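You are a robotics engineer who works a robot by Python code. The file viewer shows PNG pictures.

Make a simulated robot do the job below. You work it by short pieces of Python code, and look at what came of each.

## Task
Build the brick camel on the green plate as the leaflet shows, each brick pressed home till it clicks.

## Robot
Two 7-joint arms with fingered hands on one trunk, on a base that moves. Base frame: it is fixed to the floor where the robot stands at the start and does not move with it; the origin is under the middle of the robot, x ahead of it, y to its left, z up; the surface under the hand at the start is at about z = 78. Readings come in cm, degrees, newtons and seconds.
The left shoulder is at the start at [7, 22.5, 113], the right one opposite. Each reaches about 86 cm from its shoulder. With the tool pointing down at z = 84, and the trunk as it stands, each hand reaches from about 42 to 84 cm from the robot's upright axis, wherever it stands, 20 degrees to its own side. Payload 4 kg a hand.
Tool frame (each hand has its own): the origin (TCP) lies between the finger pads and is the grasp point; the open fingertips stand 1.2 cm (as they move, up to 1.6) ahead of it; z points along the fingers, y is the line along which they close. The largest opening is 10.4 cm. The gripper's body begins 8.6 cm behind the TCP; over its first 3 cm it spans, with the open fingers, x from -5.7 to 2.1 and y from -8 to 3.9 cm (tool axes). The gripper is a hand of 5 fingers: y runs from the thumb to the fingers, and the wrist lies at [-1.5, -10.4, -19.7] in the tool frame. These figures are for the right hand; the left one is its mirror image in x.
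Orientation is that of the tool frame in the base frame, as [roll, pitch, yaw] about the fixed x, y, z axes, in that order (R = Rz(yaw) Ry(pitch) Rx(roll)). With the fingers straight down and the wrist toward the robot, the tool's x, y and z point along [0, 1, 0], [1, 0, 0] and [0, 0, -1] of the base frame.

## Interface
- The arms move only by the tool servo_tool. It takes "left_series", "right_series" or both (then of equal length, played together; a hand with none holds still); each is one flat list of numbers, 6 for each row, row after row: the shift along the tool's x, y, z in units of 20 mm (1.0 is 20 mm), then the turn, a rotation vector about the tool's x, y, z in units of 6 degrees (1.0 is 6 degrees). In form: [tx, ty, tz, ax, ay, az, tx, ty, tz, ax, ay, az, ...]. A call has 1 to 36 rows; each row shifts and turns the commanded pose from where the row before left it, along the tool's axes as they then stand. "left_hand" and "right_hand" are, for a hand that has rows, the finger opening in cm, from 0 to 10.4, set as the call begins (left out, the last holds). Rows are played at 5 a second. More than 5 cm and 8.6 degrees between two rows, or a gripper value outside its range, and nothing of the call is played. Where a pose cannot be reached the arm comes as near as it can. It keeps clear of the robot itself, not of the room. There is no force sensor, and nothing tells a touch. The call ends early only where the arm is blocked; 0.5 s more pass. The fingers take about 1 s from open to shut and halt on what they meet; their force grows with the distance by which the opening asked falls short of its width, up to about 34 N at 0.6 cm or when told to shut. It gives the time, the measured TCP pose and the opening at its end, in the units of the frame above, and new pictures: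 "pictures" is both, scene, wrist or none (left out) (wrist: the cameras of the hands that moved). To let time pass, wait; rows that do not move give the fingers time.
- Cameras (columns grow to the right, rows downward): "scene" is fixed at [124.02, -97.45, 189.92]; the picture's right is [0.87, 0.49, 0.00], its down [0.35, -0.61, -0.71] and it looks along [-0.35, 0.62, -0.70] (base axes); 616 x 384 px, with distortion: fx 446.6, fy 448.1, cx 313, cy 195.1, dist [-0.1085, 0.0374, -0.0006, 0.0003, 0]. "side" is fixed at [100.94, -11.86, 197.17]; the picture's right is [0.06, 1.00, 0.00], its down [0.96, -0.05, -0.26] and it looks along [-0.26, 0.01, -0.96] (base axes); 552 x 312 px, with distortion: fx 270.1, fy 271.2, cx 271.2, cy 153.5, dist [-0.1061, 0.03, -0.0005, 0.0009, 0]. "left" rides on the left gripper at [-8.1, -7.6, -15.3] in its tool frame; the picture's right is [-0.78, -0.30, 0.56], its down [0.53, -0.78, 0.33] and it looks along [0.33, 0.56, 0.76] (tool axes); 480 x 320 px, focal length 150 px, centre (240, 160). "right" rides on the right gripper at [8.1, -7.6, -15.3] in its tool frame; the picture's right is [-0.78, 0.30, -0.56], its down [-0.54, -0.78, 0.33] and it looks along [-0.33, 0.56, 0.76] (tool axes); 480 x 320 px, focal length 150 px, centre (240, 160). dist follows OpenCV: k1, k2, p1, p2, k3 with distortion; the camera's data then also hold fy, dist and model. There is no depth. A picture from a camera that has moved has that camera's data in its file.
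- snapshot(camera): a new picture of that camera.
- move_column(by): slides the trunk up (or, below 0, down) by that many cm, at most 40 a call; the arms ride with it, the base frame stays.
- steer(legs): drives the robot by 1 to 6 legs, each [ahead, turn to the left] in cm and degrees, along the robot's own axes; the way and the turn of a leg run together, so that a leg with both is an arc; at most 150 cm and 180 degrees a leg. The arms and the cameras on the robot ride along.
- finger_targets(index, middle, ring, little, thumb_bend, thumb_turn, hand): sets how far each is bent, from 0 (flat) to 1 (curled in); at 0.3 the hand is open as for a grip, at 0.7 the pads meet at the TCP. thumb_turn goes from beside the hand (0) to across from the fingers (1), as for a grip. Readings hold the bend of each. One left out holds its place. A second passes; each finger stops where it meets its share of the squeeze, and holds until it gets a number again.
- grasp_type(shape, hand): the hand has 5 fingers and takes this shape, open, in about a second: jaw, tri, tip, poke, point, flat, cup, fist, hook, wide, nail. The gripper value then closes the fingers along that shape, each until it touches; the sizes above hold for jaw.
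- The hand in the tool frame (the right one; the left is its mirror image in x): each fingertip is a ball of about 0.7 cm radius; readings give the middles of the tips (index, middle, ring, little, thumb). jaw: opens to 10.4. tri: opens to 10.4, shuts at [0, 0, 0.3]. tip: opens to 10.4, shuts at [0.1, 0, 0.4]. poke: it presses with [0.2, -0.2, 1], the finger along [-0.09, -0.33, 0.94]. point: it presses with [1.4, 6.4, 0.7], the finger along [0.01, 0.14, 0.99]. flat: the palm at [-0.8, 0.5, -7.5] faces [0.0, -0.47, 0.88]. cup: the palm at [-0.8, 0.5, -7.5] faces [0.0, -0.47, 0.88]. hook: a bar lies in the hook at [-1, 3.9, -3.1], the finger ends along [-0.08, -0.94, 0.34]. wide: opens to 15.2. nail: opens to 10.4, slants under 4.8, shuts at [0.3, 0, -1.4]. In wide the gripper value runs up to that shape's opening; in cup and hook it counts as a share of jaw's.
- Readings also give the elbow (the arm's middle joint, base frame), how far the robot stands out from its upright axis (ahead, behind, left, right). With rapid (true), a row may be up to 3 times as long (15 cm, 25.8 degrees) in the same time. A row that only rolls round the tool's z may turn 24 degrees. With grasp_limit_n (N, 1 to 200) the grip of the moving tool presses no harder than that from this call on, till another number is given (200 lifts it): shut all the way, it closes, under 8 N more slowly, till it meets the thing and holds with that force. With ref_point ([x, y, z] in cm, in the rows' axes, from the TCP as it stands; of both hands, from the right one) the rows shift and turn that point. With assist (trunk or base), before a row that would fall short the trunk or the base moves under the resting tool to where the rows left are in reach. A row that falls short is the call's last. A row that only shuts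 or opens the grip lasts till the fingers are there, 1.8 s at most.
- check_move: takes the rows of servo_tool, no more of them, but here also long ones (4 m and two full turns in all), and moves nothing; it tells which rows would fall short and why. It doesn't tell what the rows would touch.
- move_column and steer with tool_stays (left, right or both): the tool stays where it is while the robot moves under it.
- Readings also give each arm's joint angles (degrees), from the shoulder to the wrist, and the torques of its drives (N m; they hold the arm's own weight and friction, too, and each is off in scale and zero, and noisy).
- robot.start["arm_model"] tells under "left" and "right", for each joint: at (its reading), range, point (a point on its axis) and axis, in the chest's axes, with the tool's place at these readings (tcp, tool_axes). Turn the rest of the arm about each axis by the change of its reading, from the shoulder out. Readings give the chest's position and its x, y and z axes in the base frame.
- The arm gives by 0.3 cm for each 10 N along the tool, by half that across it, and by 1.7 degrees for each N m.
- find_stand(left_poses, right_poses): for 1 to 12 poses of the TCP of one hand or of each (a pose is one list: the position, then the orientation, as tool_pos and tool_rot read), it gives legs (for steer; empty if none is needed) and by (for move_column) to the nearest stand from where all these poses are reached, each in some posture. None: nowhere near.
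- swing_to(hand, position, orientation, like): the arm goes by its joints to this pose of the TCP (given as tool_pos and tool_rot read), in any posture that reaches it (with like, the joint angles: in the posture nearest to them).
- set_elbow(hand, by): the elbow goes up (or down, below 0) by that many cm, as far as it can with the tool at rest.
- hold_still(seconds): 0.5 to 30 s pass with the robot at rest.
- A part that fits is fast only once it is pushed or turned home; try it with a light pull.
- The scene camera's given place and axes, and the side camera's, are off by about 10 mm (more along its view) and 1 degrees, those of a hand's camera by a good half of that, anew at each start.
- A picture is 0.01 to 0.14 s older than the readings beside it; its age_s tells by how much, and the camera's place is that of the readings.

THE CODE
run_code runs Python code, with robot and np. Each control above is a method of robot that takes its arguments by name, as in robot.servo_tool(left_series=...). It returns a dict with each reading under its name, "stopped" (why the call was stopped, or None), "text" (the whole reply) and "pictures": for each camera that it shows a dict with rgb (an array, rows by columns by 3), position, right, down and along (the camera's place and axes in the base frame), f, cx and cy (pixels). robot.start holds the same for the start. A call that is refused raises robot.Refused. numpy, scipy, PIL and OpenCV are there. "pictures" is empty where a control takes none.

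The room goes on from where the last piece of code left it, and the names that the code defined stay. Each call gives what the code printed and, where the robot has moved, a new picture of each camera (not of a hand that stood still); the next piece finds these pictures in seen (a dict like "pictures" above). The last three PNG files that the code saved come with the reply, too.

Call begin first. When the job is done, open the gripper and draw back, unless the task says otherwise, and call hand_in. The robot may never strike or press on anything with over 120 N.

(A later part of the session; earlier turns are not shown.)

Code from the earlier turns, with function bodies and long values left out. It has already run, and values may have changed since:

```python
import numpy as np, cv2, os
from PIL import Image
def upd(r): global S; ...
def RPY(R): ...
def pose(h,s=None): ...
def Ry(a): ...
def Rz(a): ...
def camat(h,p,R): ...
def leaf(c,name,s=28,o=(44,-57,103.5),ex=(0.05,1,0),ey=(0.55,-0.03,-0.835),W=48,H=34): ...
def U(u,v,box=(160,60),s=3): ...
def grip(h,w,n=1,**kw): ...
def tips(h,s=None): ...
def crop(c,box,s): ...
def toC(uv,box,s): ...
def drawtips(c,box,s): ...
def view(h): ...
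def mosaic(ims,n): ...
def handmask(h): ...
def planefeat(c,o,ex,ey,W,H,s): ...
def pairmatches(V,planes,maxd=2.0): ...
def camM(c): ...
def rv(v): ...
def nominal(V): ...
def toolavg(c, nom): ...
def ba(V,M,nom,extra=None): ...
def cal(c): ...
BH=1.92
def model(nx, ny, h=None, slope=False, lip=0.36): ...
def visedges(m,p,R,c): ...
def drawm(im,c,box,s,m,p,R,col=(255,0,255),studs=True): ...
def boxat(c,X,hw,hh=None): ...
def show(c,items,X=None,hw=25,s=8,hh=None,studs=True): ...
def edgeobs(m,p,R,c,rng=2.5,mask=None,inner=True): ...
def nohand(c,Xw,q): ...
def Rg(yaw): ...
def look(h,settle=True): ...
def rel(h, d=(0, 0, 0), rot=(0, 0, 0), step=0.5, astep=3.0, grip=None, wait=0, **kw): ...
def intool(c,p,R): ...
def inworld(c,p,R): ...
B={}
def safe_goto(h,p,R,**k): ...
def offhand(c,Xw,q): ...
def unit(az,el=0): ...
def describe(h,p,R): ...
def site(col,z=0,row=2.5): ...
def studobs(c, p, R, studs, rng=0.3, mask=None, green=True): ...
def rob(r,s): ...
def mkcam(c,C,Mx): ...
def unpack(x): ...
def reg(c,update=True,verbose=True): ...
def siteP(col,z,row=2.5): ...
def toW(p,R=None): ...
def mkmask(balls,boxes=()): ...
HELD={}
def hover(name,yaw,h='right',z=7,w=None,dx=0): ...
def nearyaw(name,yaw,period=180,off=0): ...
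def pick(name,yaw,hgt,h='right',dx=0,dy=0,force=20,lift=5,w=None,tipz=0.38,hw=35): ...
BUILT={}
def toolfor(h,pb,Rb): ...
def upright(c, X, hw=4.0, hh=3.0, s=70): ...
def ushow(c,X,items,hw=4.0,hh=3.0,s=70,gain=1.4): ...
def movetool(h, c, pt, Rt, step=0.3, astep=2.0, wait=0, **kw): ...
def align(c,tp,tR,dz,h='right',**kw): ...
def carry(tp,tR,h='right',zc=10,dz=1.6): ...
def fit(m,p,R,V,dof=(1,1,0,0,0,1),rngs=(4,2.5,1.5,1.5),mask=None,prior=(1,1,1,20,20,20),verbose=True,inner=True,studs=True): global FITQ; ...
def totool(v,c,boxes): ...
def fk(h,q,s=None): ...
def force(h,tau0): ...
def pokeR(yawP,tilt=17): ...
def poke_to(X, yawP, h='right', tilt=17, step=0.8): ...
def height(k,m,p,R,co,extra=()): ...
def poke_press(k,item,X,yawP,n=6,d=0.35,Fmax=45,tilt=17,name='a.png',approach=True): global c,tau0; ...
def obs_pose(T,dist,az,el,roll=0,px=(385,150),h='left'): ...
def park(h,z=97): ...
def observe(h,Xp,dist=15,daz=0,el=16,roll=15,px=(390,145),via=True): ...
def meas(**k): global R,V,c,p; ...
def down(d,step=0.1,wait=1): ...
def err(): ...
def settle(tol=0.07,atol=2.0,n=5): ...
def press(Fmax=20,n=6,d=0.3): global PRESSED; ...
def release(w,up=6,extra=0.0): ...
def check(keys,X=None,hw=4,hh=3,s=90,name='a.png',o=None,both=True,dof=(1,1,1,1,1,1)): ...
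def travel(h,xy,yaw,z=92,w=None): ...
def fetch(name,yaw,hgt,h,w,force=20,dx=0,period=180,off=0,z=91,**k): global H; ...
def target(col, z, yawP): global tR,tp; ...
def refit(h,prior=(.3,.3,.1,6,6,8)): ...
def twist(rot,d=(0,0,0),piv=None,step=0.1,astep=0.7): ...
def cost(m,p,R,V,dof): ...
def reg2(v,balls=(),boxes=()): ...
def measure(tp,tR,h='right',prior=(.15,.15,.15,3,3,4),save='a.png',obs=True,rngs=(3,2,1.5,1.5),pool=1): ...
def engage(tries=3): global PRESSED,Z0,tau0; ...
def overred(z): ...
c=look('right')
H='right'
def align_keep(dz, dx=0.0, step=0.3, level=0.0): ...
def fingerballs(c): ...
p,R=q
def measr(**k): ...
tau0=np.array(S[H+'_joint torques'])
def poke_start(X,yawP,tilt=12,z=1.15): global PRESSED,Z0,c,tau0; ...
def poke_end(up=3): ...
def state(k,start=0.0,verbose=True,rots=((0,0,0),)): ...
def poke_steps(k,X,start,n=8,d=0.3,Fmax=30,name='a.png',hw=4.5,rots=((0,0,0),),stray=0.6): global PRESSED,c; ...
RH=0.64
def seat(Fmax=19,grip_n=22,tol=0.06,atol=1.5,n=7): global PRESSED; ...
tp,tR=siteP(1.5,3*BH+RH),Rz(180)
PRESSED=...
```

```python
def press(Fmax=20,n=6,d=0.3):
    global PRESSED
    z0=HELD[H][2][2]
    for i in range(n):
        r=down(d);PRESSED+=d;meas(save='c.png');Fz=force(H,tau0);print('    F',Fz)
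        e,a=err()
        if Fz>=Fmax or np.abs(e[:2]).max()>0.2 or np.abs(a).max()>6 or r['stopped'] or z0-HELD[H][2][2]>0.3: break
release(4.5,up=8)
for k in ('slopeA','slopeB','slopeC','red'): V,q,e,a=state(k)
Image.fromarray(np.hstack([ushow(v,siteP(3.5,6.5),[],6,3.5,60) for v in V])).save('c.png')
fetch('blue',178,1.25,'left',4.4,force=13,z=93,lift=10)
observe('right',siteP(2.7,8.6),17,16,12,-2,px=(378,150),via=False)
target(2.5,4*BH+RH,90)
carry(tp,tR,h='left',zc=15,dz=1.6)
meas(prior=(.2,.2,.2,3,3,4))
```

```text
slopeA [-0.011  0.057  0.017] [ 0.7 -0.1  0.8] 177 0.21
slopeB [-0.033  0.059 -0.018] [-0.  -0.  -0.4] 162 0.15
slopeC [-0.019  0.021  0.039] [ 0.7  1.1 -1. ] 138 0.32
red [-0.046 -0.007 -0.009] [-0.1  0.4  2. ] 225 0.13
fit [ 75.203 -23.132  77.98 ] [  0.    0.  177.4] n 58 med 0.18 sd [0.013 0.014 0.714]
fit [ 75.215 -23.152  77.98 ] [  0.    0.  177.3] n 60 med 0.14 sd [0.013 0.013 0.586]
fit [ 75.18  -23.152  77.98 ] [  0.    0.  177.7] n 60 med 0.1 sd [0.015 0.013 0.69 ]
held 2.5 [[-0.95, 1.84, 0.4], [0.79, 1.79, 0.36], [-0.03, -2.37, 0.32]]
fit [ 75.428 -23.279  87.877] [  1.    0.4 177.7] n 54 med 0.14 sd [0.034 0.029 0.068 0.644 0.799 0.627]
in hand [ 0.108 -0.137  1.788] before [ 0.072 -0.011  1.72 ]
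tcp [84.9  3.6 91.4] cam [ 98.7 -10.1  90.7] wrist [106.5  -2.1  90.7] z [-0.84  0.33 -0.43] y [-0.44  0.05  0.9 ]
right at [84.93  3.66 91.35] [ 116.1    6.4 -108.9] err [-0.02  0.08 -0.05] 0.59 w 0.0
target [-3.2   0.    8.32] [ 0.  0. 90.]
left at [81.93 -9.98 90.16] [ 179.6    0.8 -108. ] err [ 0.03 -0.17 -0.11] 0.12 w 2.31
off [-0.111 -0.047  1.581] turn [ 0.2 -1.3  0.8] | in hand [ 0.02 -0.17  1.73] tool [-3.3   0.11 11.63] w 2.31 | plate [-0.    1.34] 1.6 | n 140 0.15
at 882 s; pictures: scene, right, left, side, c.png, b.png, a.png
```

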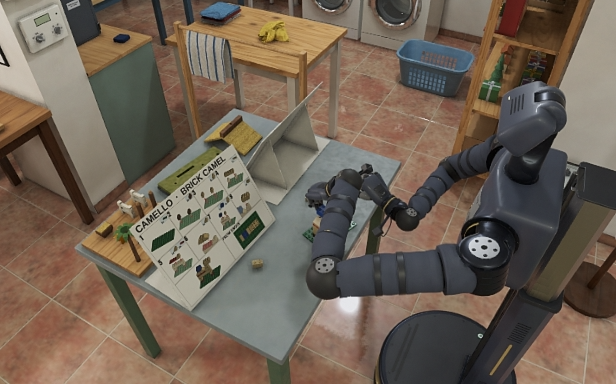

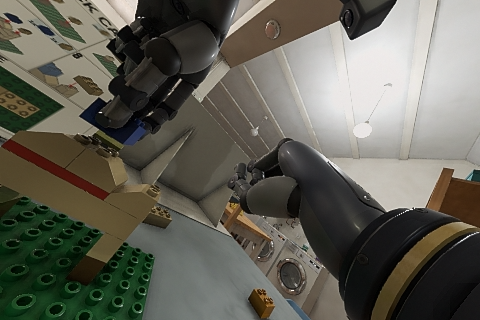

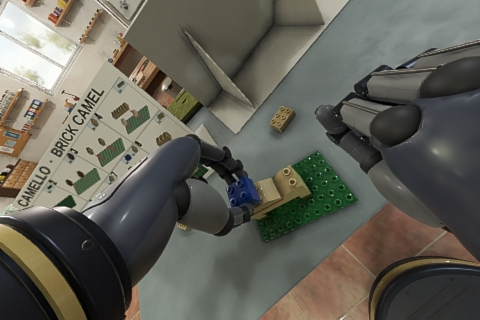

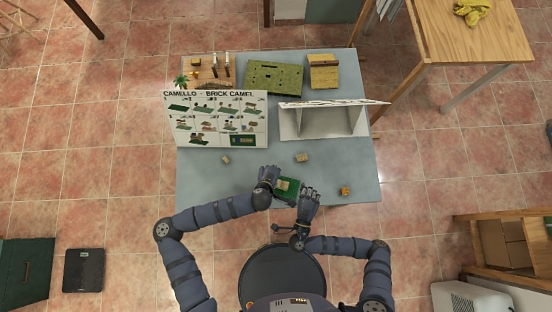

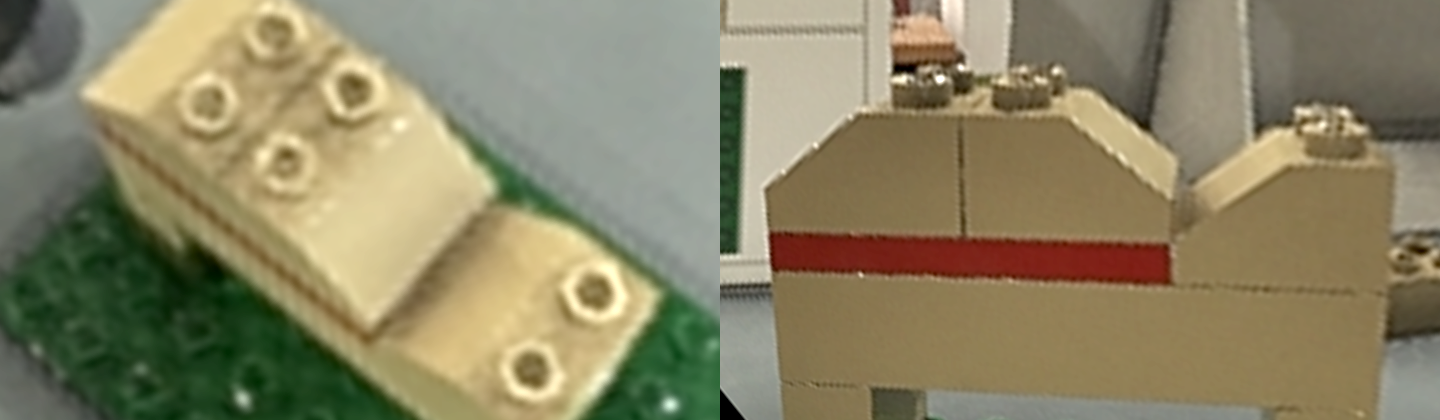

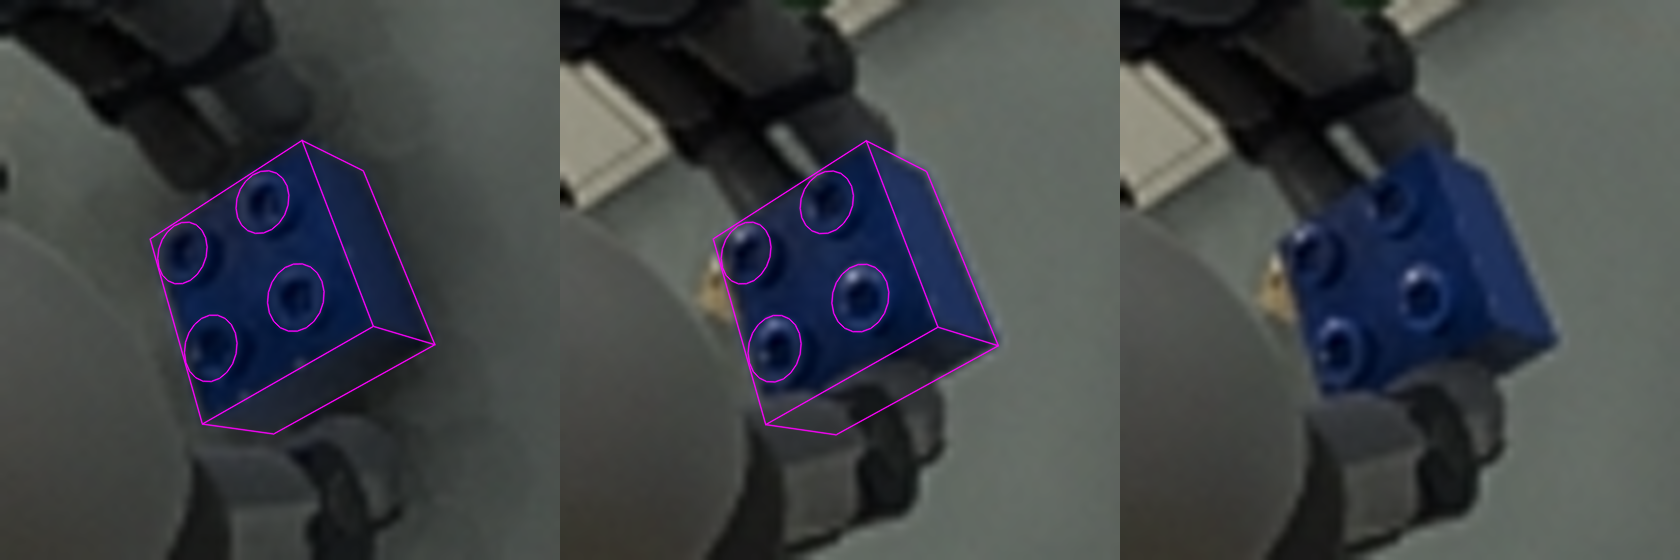

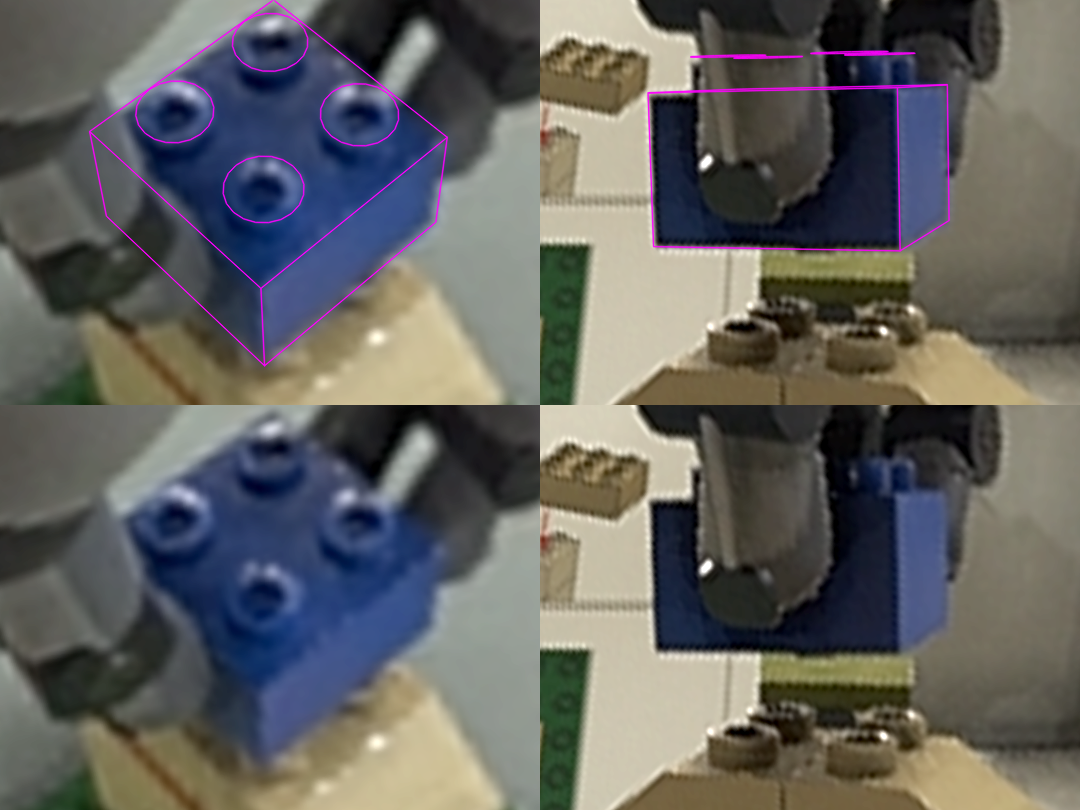

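```python
import inspect
meas(save=None)
ok=settle(tol=0.06,atol=1.5,n=6);print(ok,err())
```

```text
off [-0.108 -0.053  1.591] turn [ 0.1 -1.4  0.7] | in hand [ 0.02 -0.18  1.72] tool [-3.3   0.11 11.64] w 2.31 | plate [-0.01  1.33] 1.5 | n 140 0.19
off [-0.056  0.045  0.967] turn [0.8 0.4 0.7] | in hand [ 0.03 -0.16  1.71] tool [-3.21  0.19 11.  ] w 2.29 | plate [-0.01  1.33] 1.5 | n 144 0.2
off [ 0.013 -0.013  0.626] turn [-0.3 -0.2 -0.2] | in hand [ 0.04 -0.15  1.75] tool [-3.13  0.15 10.7 ] w 2.29 | plate [-0.01  1.34] 1.5 | n 148 0.26
True (array([ 0.013, -0.013,  0.626]), array([-0.294, -0.208, -0.163]))
at 885 s; pictures: scene, left, side, a.png
```

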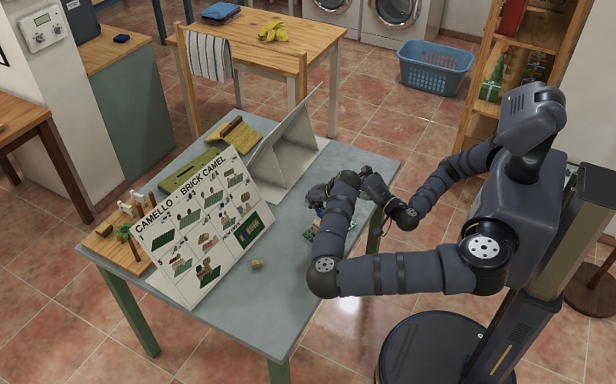

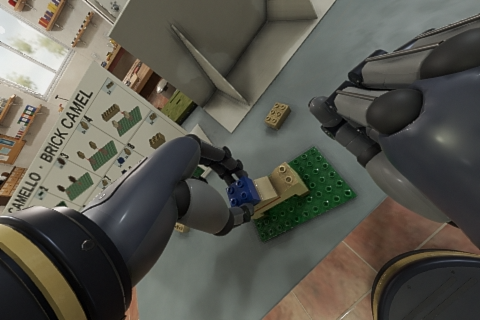

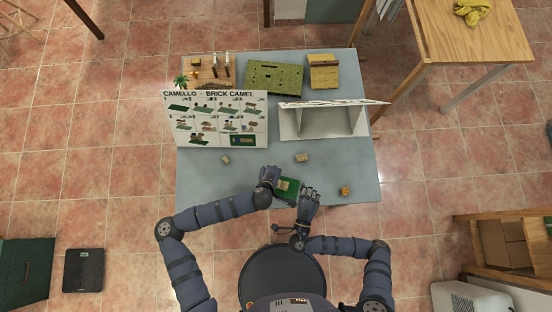

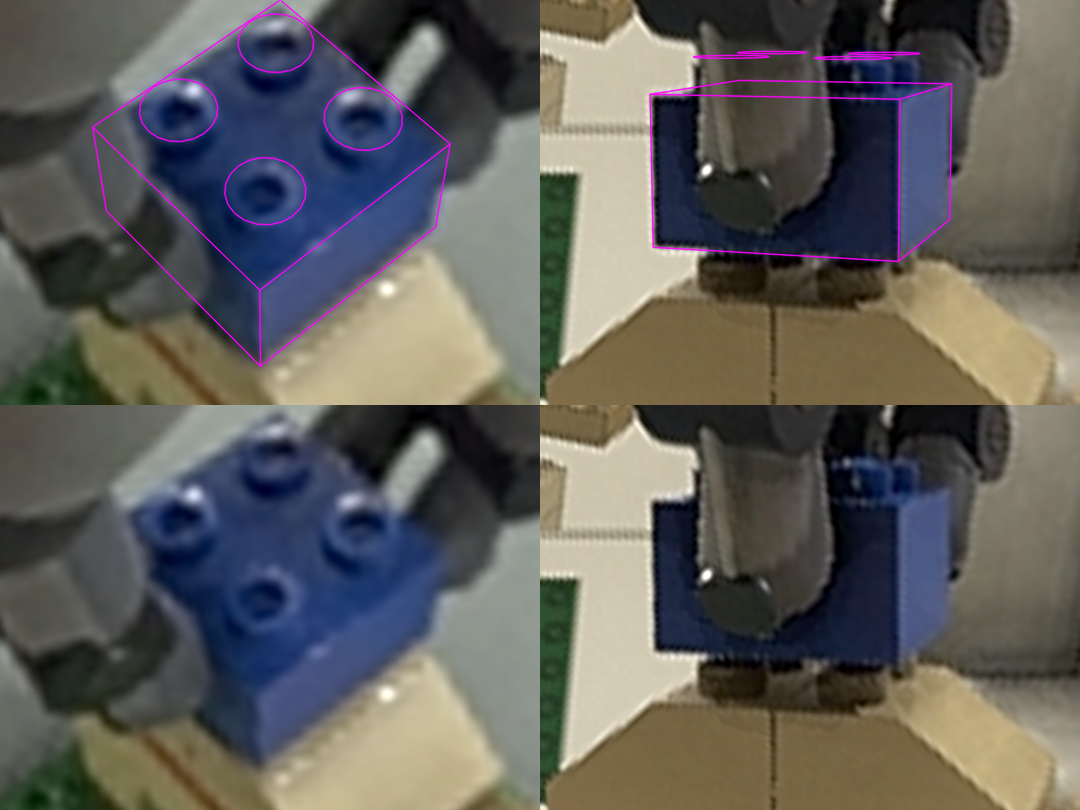

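```python
print(engage(),err())
```

```text
off [-0.006  0.023  0.349] turn [-0.4  0.7  0. ] | in hand [ 0.05 -0.18  1.73] tool [-3.13  0.2  10.4 ] w 2.29 | plate [0.08 1.4 ] 1.5 | n 149 0.21
True (array([-0.006,  0.023,  0.349]), array([-0.417,  0.731,  0.035]))
at 888 s; pictures: scene, left, side, b.png
```

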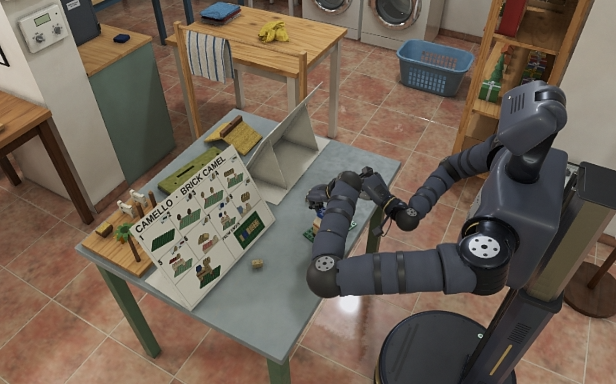

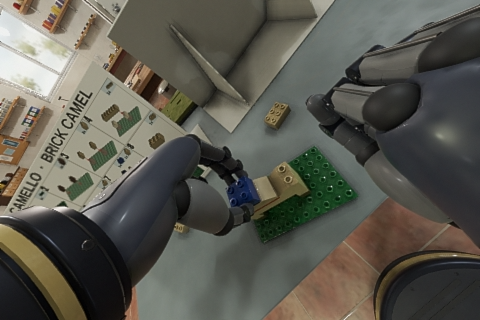

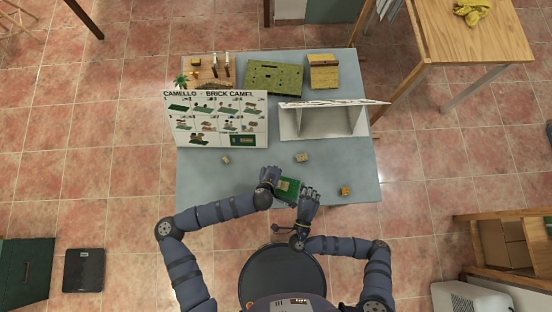

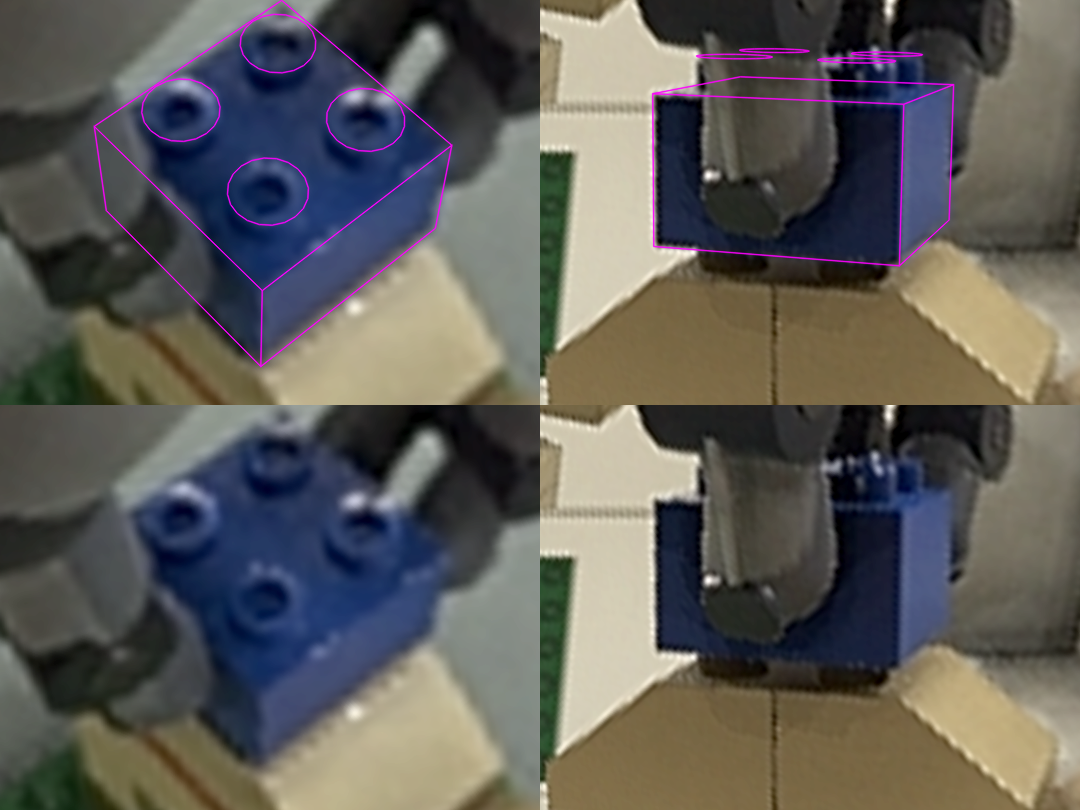

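```python
down(0.25);PRESSED+=0.25;meas(save=None)
upd(robot.servo_tool(**{H+'_series':[0.]*6},grasp_limit_n=22))
press(14,n=4)
```

```text
off [-0.011  0.071  0.328] turn [0.2 0.6 0. ] | in hand [ 0.05 -0.13  1.72] tool [-3.14  0.2  10.37] w 2.29 | plate [0.09 1.39] 1.6 | n 146 0.23
off [-0.017  0.068  0.278] turn [ 0.2  2.  -0.2] | in hand [ 0.05 -0.15  1.63] tool [-3.14  0.22 10.23] w 2.2 | plate [-0.01  1.45] 1.6 | n 148 0.27
    F 4.2
off [-0.015  0.119  0.023] turn [1.7 0.9 0.2] | in hand [ 0.07 -0.09  1.72] tool [-3.13  0.21 10.06] w 2.21 | plate [-0.    1.45] 1.6 | n 147 0.29
    F 5.0
off [-0.016  0.078  0.006] turn [ 0.7  0.3 -0. ] | in hand [ 0.05 -0.16  1.6 ] tool [-3.15  0.23  9.93] w 2.22 | plate [-0.    1.44] 1.6 | n 150 0.22
    F 6.6
off [-0.015  0.067  0.005] turn [ 0.8  0.3 -0.1] | in hand [ 0.1  -0.17  1.55] tool [-3.1   0.23  9.87] w 2.34 | plate [0.02 1.45] 1.7 | n 151 0.18
    F 9.8
at 896 s; pictures: scene, left, side, c.png
```

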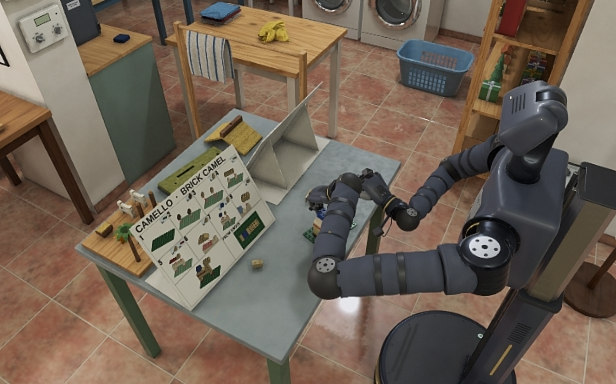

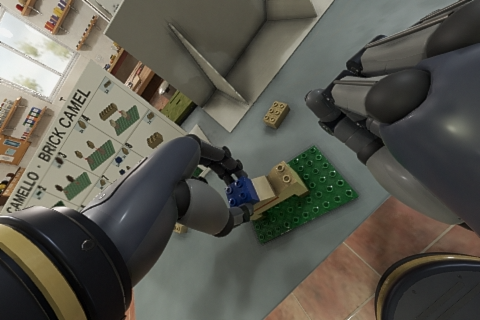

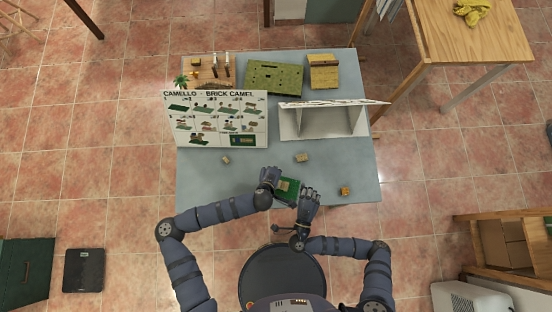

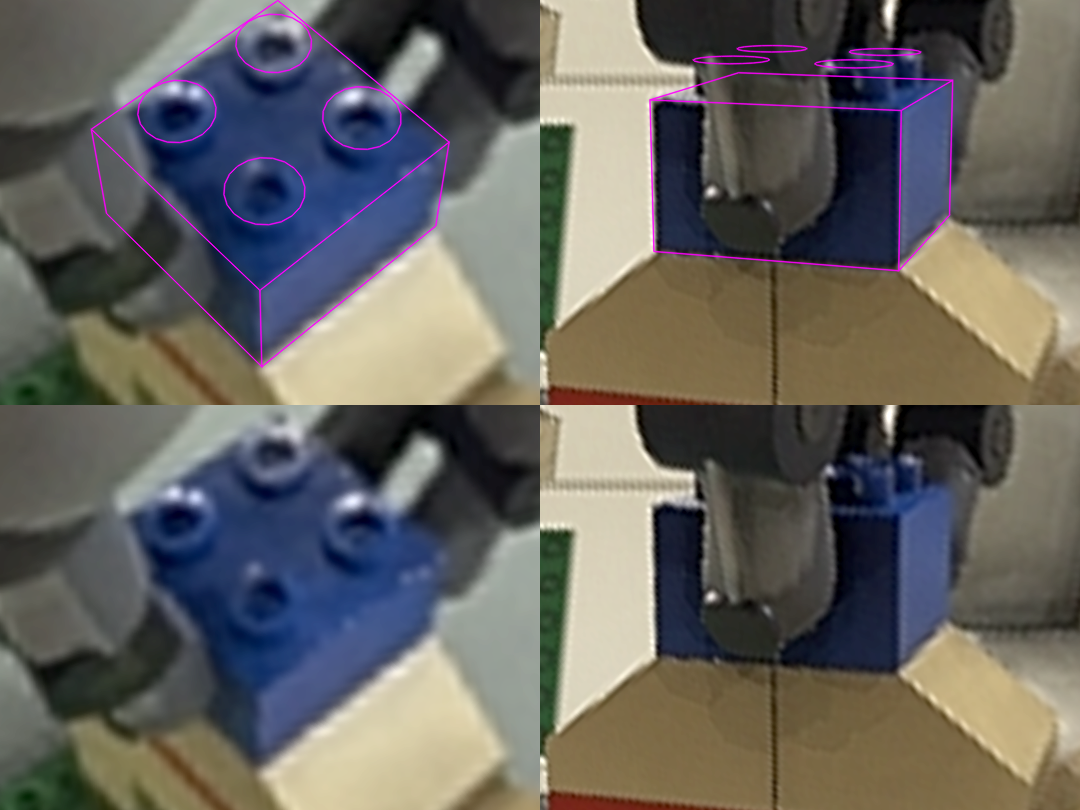

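```python
press(13,n=1)
release(4.4,up=7)
V_,q,e,a=state('blue')
m,p0,R0=BUILT['blue']
Image.fromarray(mosaic([ushow(v,p0+[0,0,0.5],it,4,3,70) for it in ([(m,)+tuple(q[:2])],[]) for v in V_],2)).save('a.png')
```

```text
off [-0.01   0.062  0.003] turn [ 0.8  0.2 -0. ] | in hand [ 0.08 -0.21  1.5 ] tool [-3.11  0.26  9.82] w 2.36 | plate [0.09 1.32] 1.7 | n 148 0.16
    F 11.7
blue [-0.001  0.073 -0.001] [ 0.2 -0.2  0.1] 181 0.19
at 904 s; pictures: scene, left, side, c.png, a.png
```

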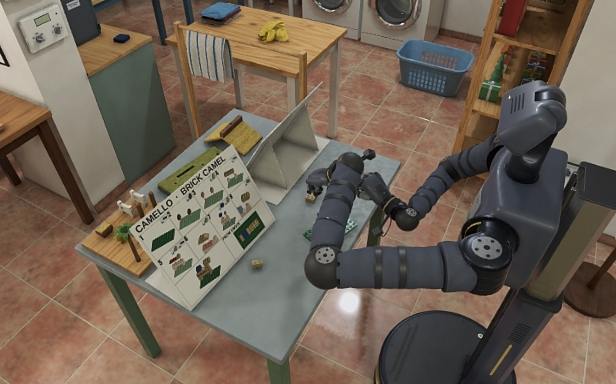

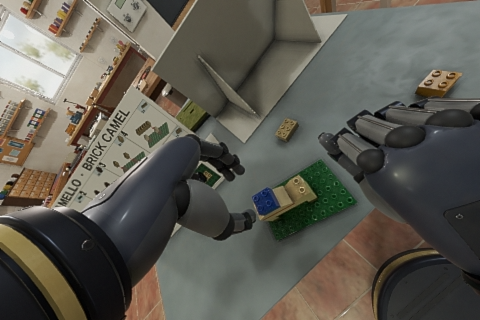

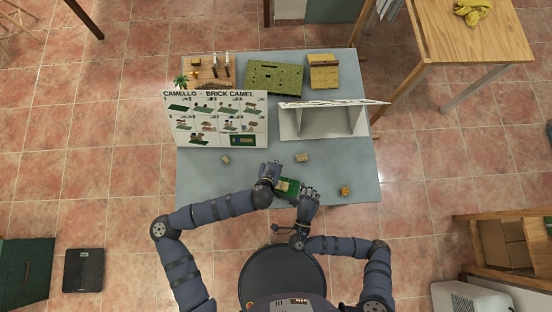

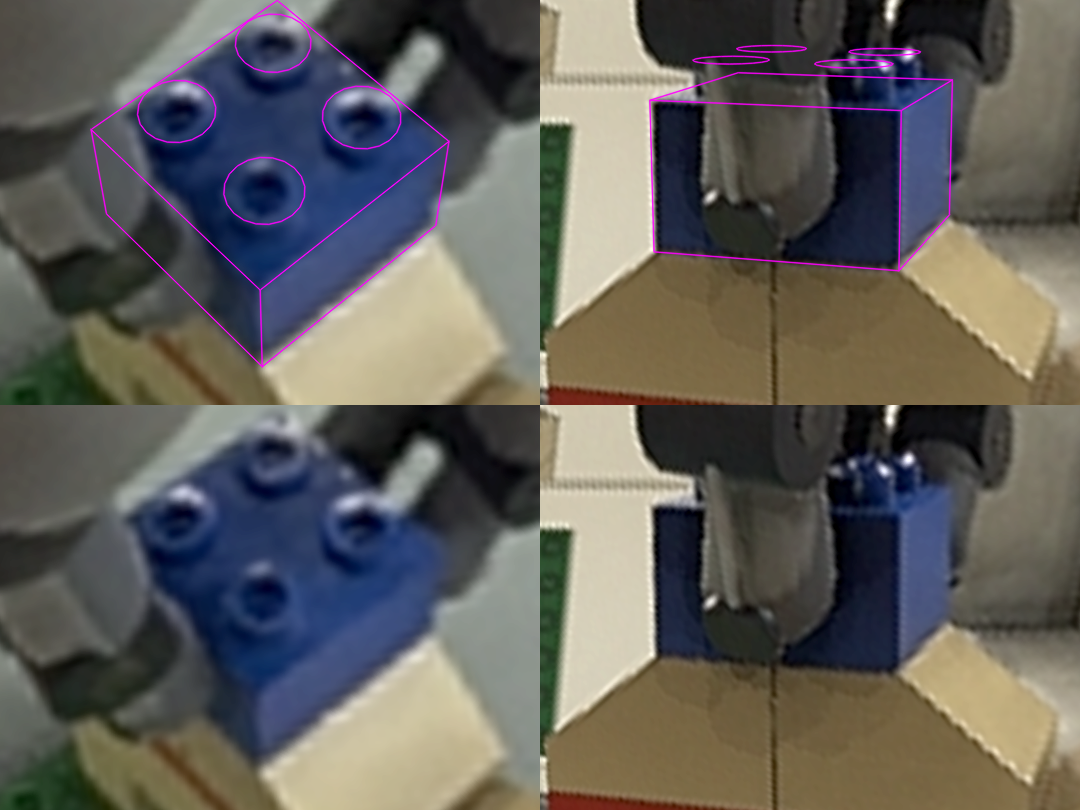

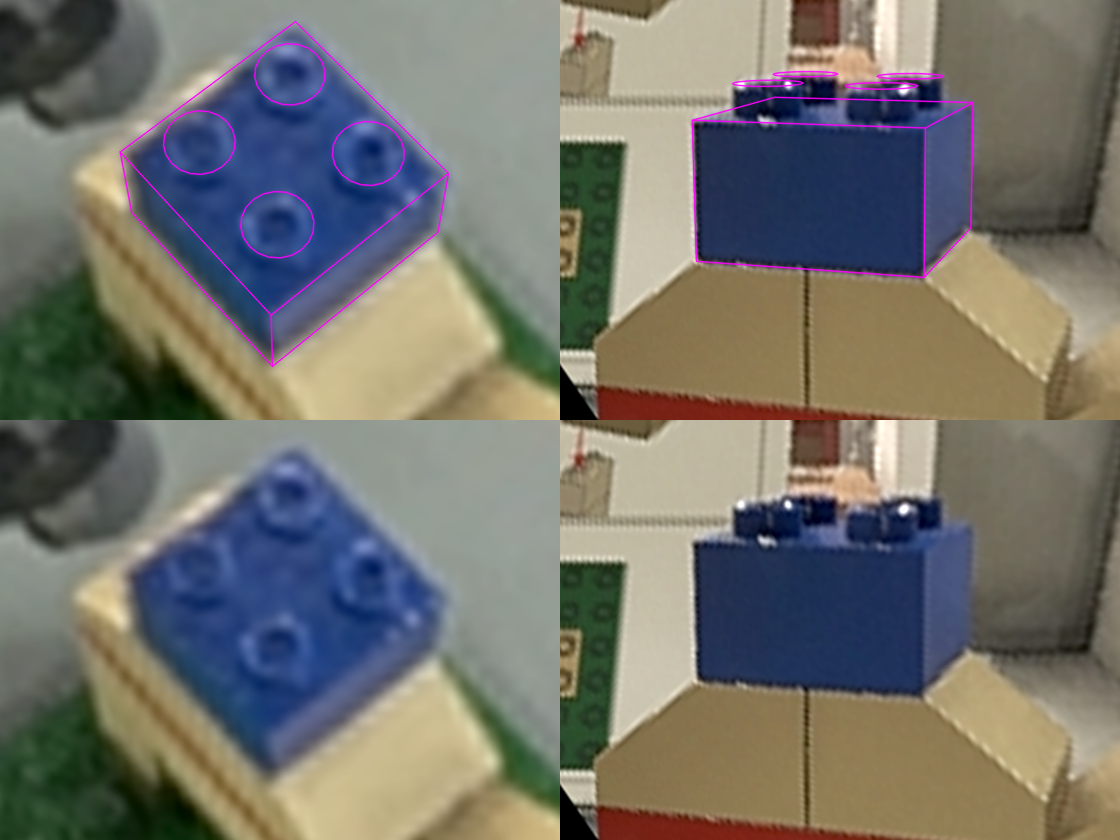

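```python
print({k:(v[1].round(1),RPY(v[2]).round()) for k,v in B.items()})
print(pose('left')[0],RPY(pose('left')[1]),pose('right')[0])
```

```text
{'slopeC': (array([78.8, 25.7, 78. ]), array([  0.,   0., -90.])), 'blue': (array([ 75.2, -23.1,  78. ]), array([  0.,   0., 177.])), 'brown1': (array([74.4, 13.4, 78. ]), array([  0.,   0., 151.])), 'brown2': (array([ 72.9, -35.5,  78. ]), array([0., 0., 9.])), 'tan1': (array([ 69.9, -30.3,  78. ]), array([  0.,   0., 130.])), 'tan2': (array([ 84.1, -38.7,  78. ]), array([  0.,   0., 172.])), 'tan3': (array([ 87.4, -48.4,  78. ]), array([ 0.,  0., 60.])), 'body': (array([80.,  9., 78.]), array([ 0.,  0., 95.])), 'head': (array([70.8,  3.6, 78. ]), array([ 0.,  0., 97.])), 'slopeA': (array([72.1, -4.1, 78. ]), array([  0.,   0., 139.])), 'slopeB': (array([ 84.9, -26.1,  78. ]), array([  0.,   0., -89.])), 'red': (array([69.2, 30.9, 78. ]), array([  0.,   0., 136.])), 'orange': (array([86.8, 21.2, 78. ]), array([0., 0., 2.]))}
[82.09 -9.79 95.36] [-179.8   -0.4 -109.6] [84.93  3.51 91.33]
at 904 s; pictures: none, as the robot has not moved
```

```python
H='left'
print(travel('left',B['tan1'][1],130,z=95,w=2.9))
c_=hover('tan1',130,h='left',w=2.9)
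print(B['tan1'][1],RPY(B['tan1'][2]))
Image.fromarray(show(c_,[B['tan1']],hw=50,s=7)).save('a.png')
```

```text
True
fit [ 69.818 -30.468  77.98 ] [  0.    0.  129.9] n 41 med 0.17 sd [0.019 0.016 0.924]
[ 69.818 -30.468  77.98 ] [  0.      0.    129.858]
at 910 s; pictures: scene, left, side, a.png
```

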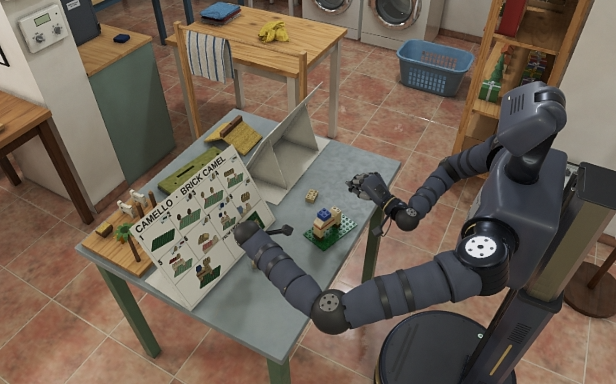

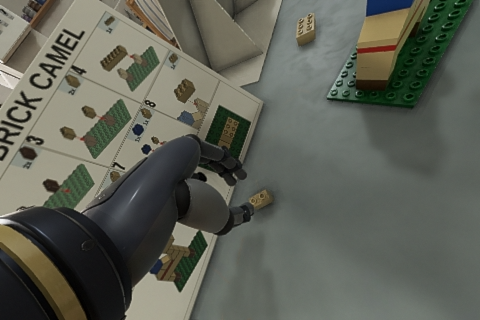

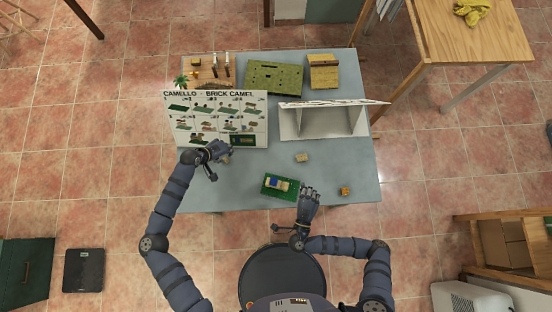

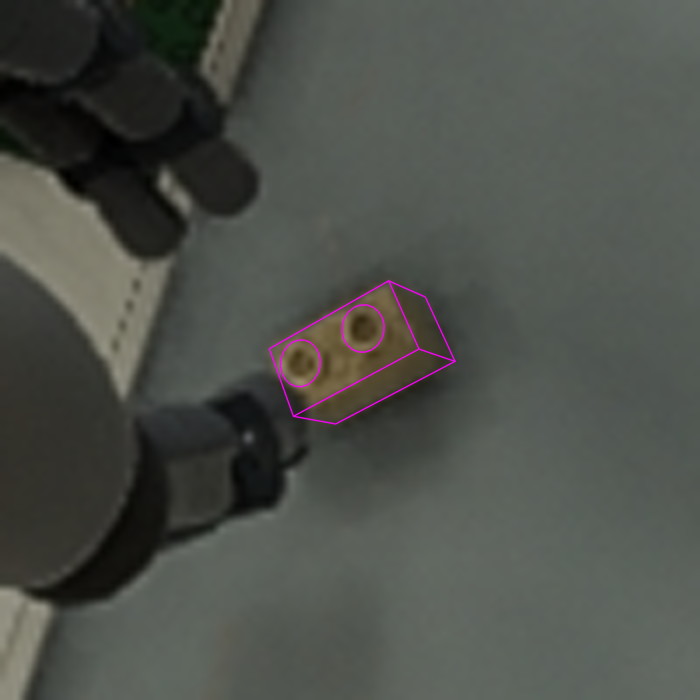

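```python
pick('tan1',nearyaw('tan1',130),1.2,h='left',force=12,lift=6)
```

```text
fit [ 69.874 -30.449  77.98 ] [  0.    0.  129.4] n 42 med 0.18 sd [0.02  0.017 0.884]
fit [ 69.764 -30.566  77.98 ] [  0.    0.  129.2] n 44 med 0.21 sd [0.023 0.02  0.932]
held 1.09 [[-0.73, 1.24, 0.35], [0.7, 1.36, 0.4], [0.07, -1.26, 0.32]]
fit [ 69.677 -30.612  83.988] [  1.7  -0.  128.3] n 36 med 0.07 sd [0.051 0.024 0.075 0.947 1.076 1.129]
in hand [0.105 0.002 1.579] before [-0.022 -0.001  1.558]
at 918 s; pictures: scene, left, side, a.png
```

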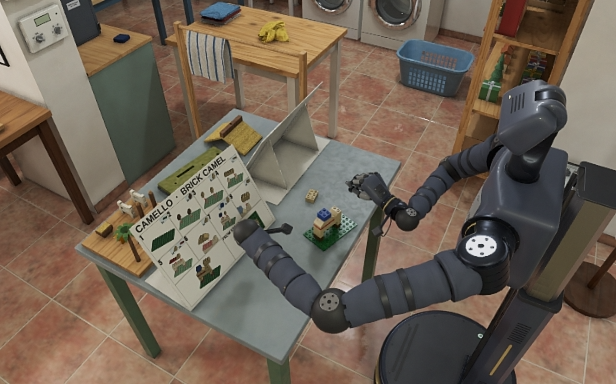

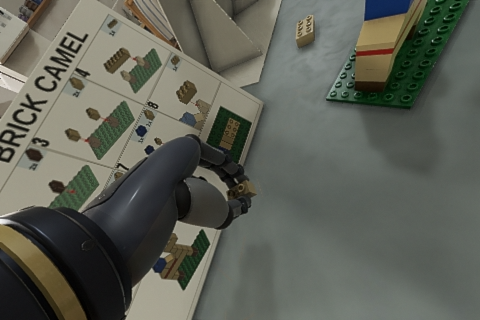

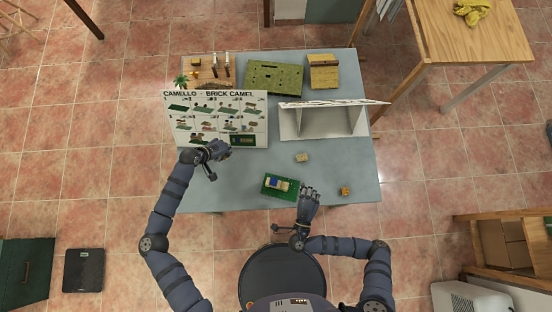

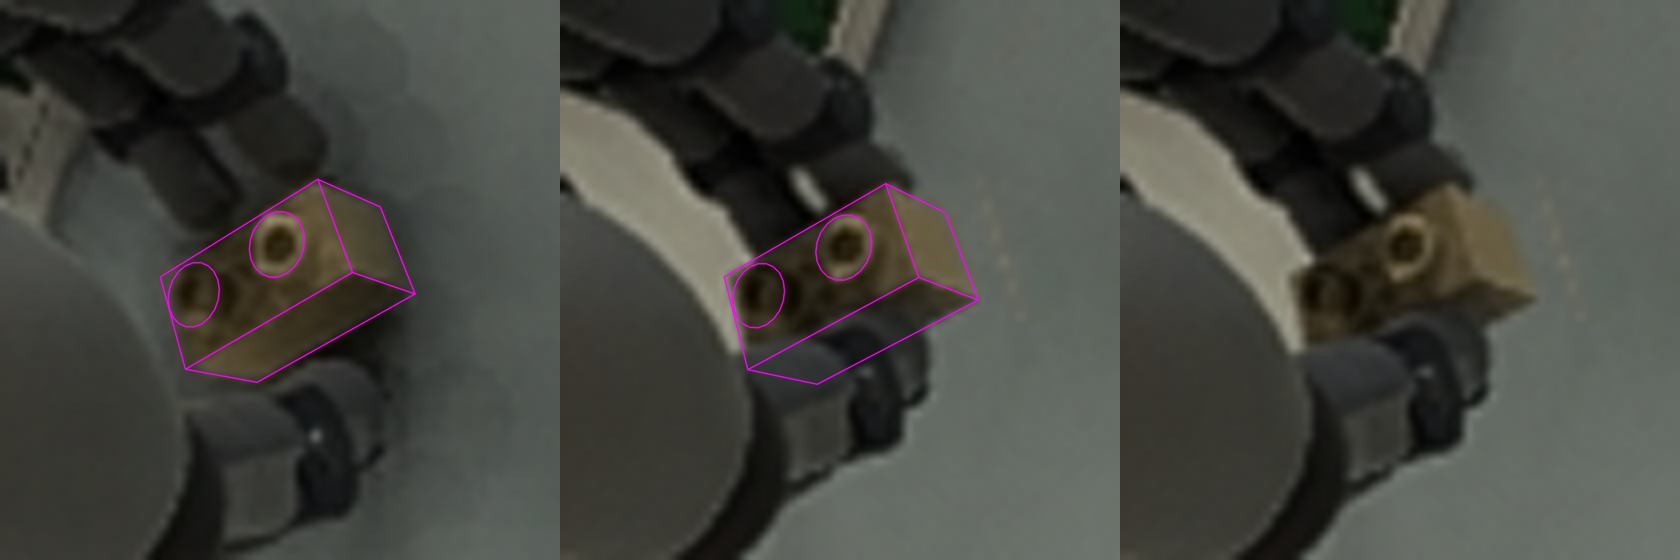

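```python
target(6,4*BH,0)
print(observe('right',siteP(6,4*BH),17,16,13,-2,px=(378,150),via=False))
print(carry(tp,tR,'left',zc=17,dz=4))
meas(save='a.png')
Image.fromarray(ushow(V[1],tp+[-1,0,4],[(HELD[H][1],p,R)],9,7,55)).save('b.png')
```

```text
target [2.4  0.   7.68] [0. 0. 0.]
tcp [86.8  8.6 90.5] cam [100.6  -5.1  90.1] wrist [108.4   2.9  90.2] z [-0.83  0.34 -0.44] y [-0.46  0.05  0.89]
right at [86.91  8.54 90.52] [ 116.1    6.3 -108.8] err [ 0.06 -0.08 -0.  ] 0.48 w 0.0
True
left at [84.2  -4.52 91.86] [-179.8    1.6  163.6] err [0.1  0.08 0.04] 0.01 w 1.09
True
off [ 0.167 -0.126  3.911] turn [-1.1  0.4 -0.9] | in hand [ 0.04 -0.05  1.57] tool [ 2.62 -0.13 13.16] w 1.09 | plate [0.26 1.27] 1.5 | n 109 0.16
at 925 s; pictures: scene, right, left, side, a.png, b.png
```

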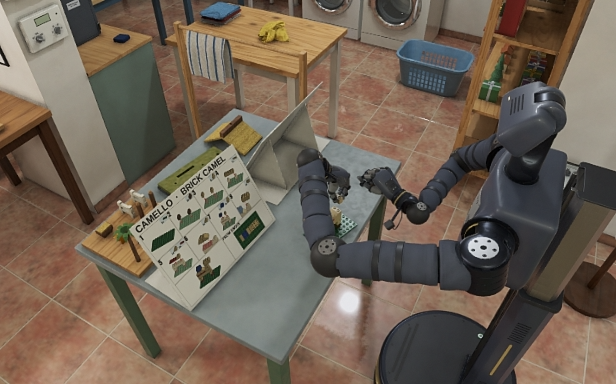

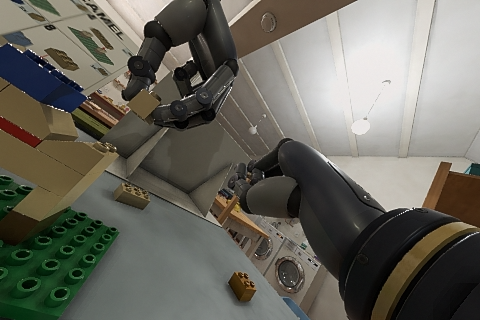

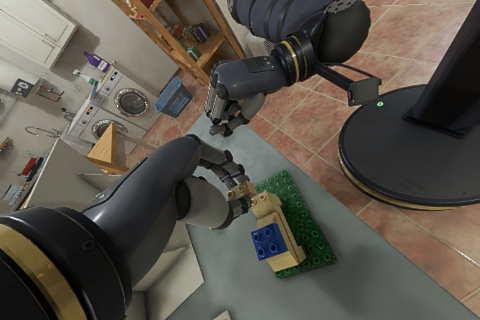

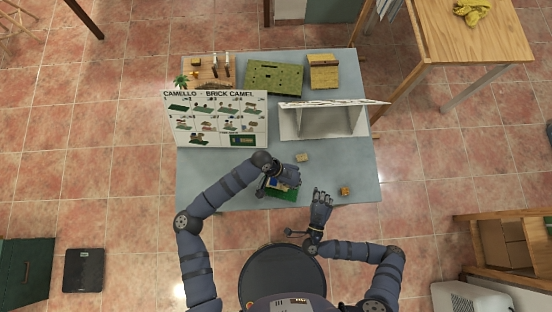

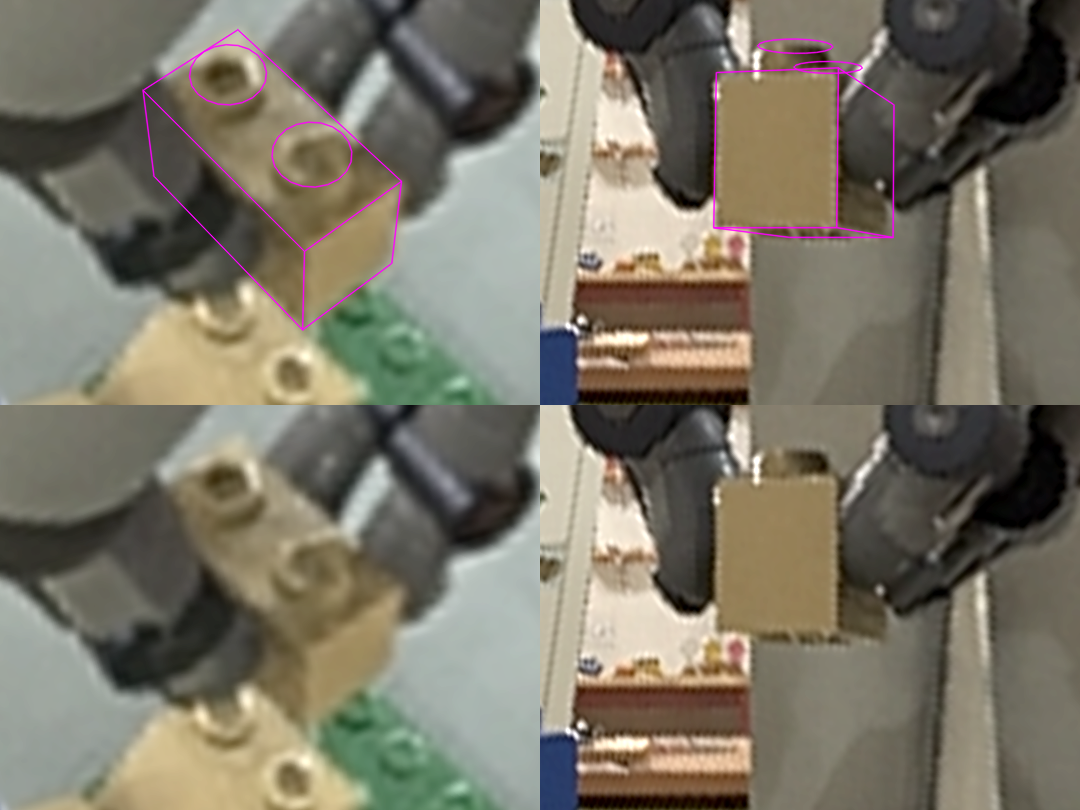

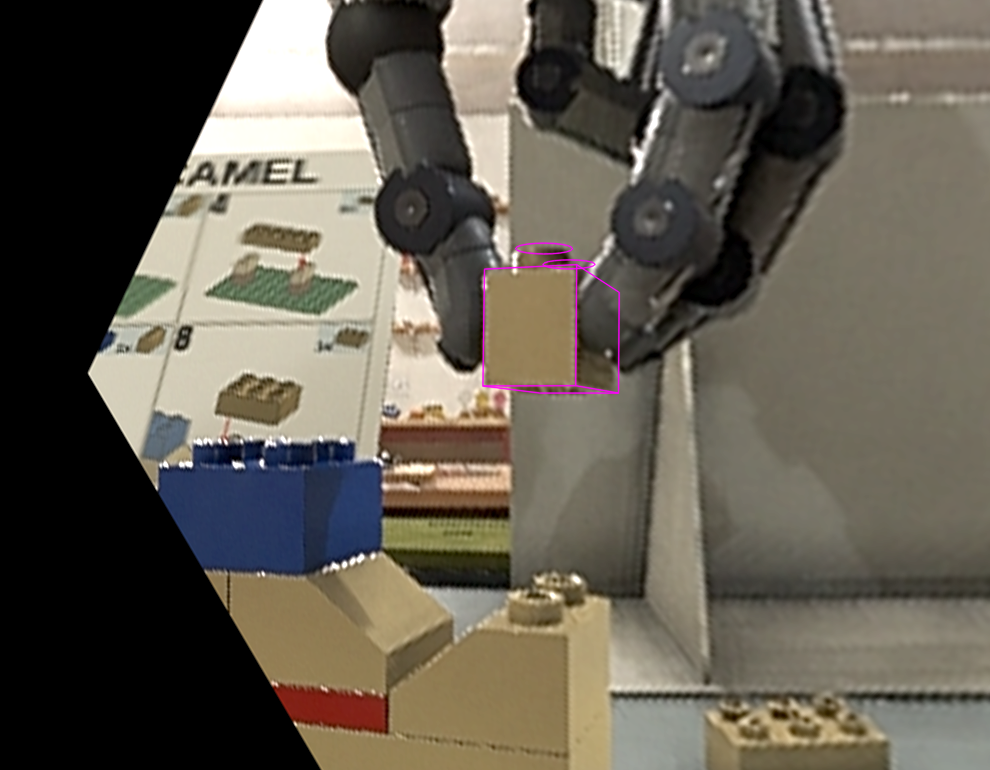

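```python
os.remove('b.png')
align(c,tp,tR,1.6,h=H,step=0.7);meas(save=None)
ok=settle(tol=0.06,atol=1.5,n=6);print(ok,err())
if ok: print(engage(),err())
```

```text
off [ 0.031 -0.056  1.633] turn [-0.5  0.8 -0.1] | in hand [ 0.08 -0.05  1.57] tool [ 2.46 -0.12 10.89] w 1.06 | plate [0.26 1.27] 1.5 | n 93 0.12
off [-0.027  0.009  0.869] turn [-1.3 -0.1  1.8] | in hand [ 0.01 -0.05  1.59] tool [ 2.39  0.   10.14] w 1.01 | plate [0.27 1.26] 1.6 | n 99 0.09
off [-0.008 -0.017  0.577] turn [-0.2 -0.7 -1.3] | in hand [ 0.03 -0.03  1.59] tool [ 2.39 -0.08  9.85] w 1.01 | plate [0.27 1.26] 1.6 | n 102 0.09
True (array([-0.008, -0.017,  0.577]), array([-0.173, -0.715, -1.268]))
off [-0.008  0.002  0.33 ] turn [ 0.1  0.4 -0.4] | in hand [ 0.03 -0.06  1.58] tool [ 2.44 -0.07  9.59] w 1.01 | plate [0.26 1.27] 1.7 | n 104 0.13
True (array([-0.008,  0.002,  0.33 ]), array([ 0.073,  0.433, -0.364]))
at 931 s; pictures: scene, left, side, a.png, b.png
```

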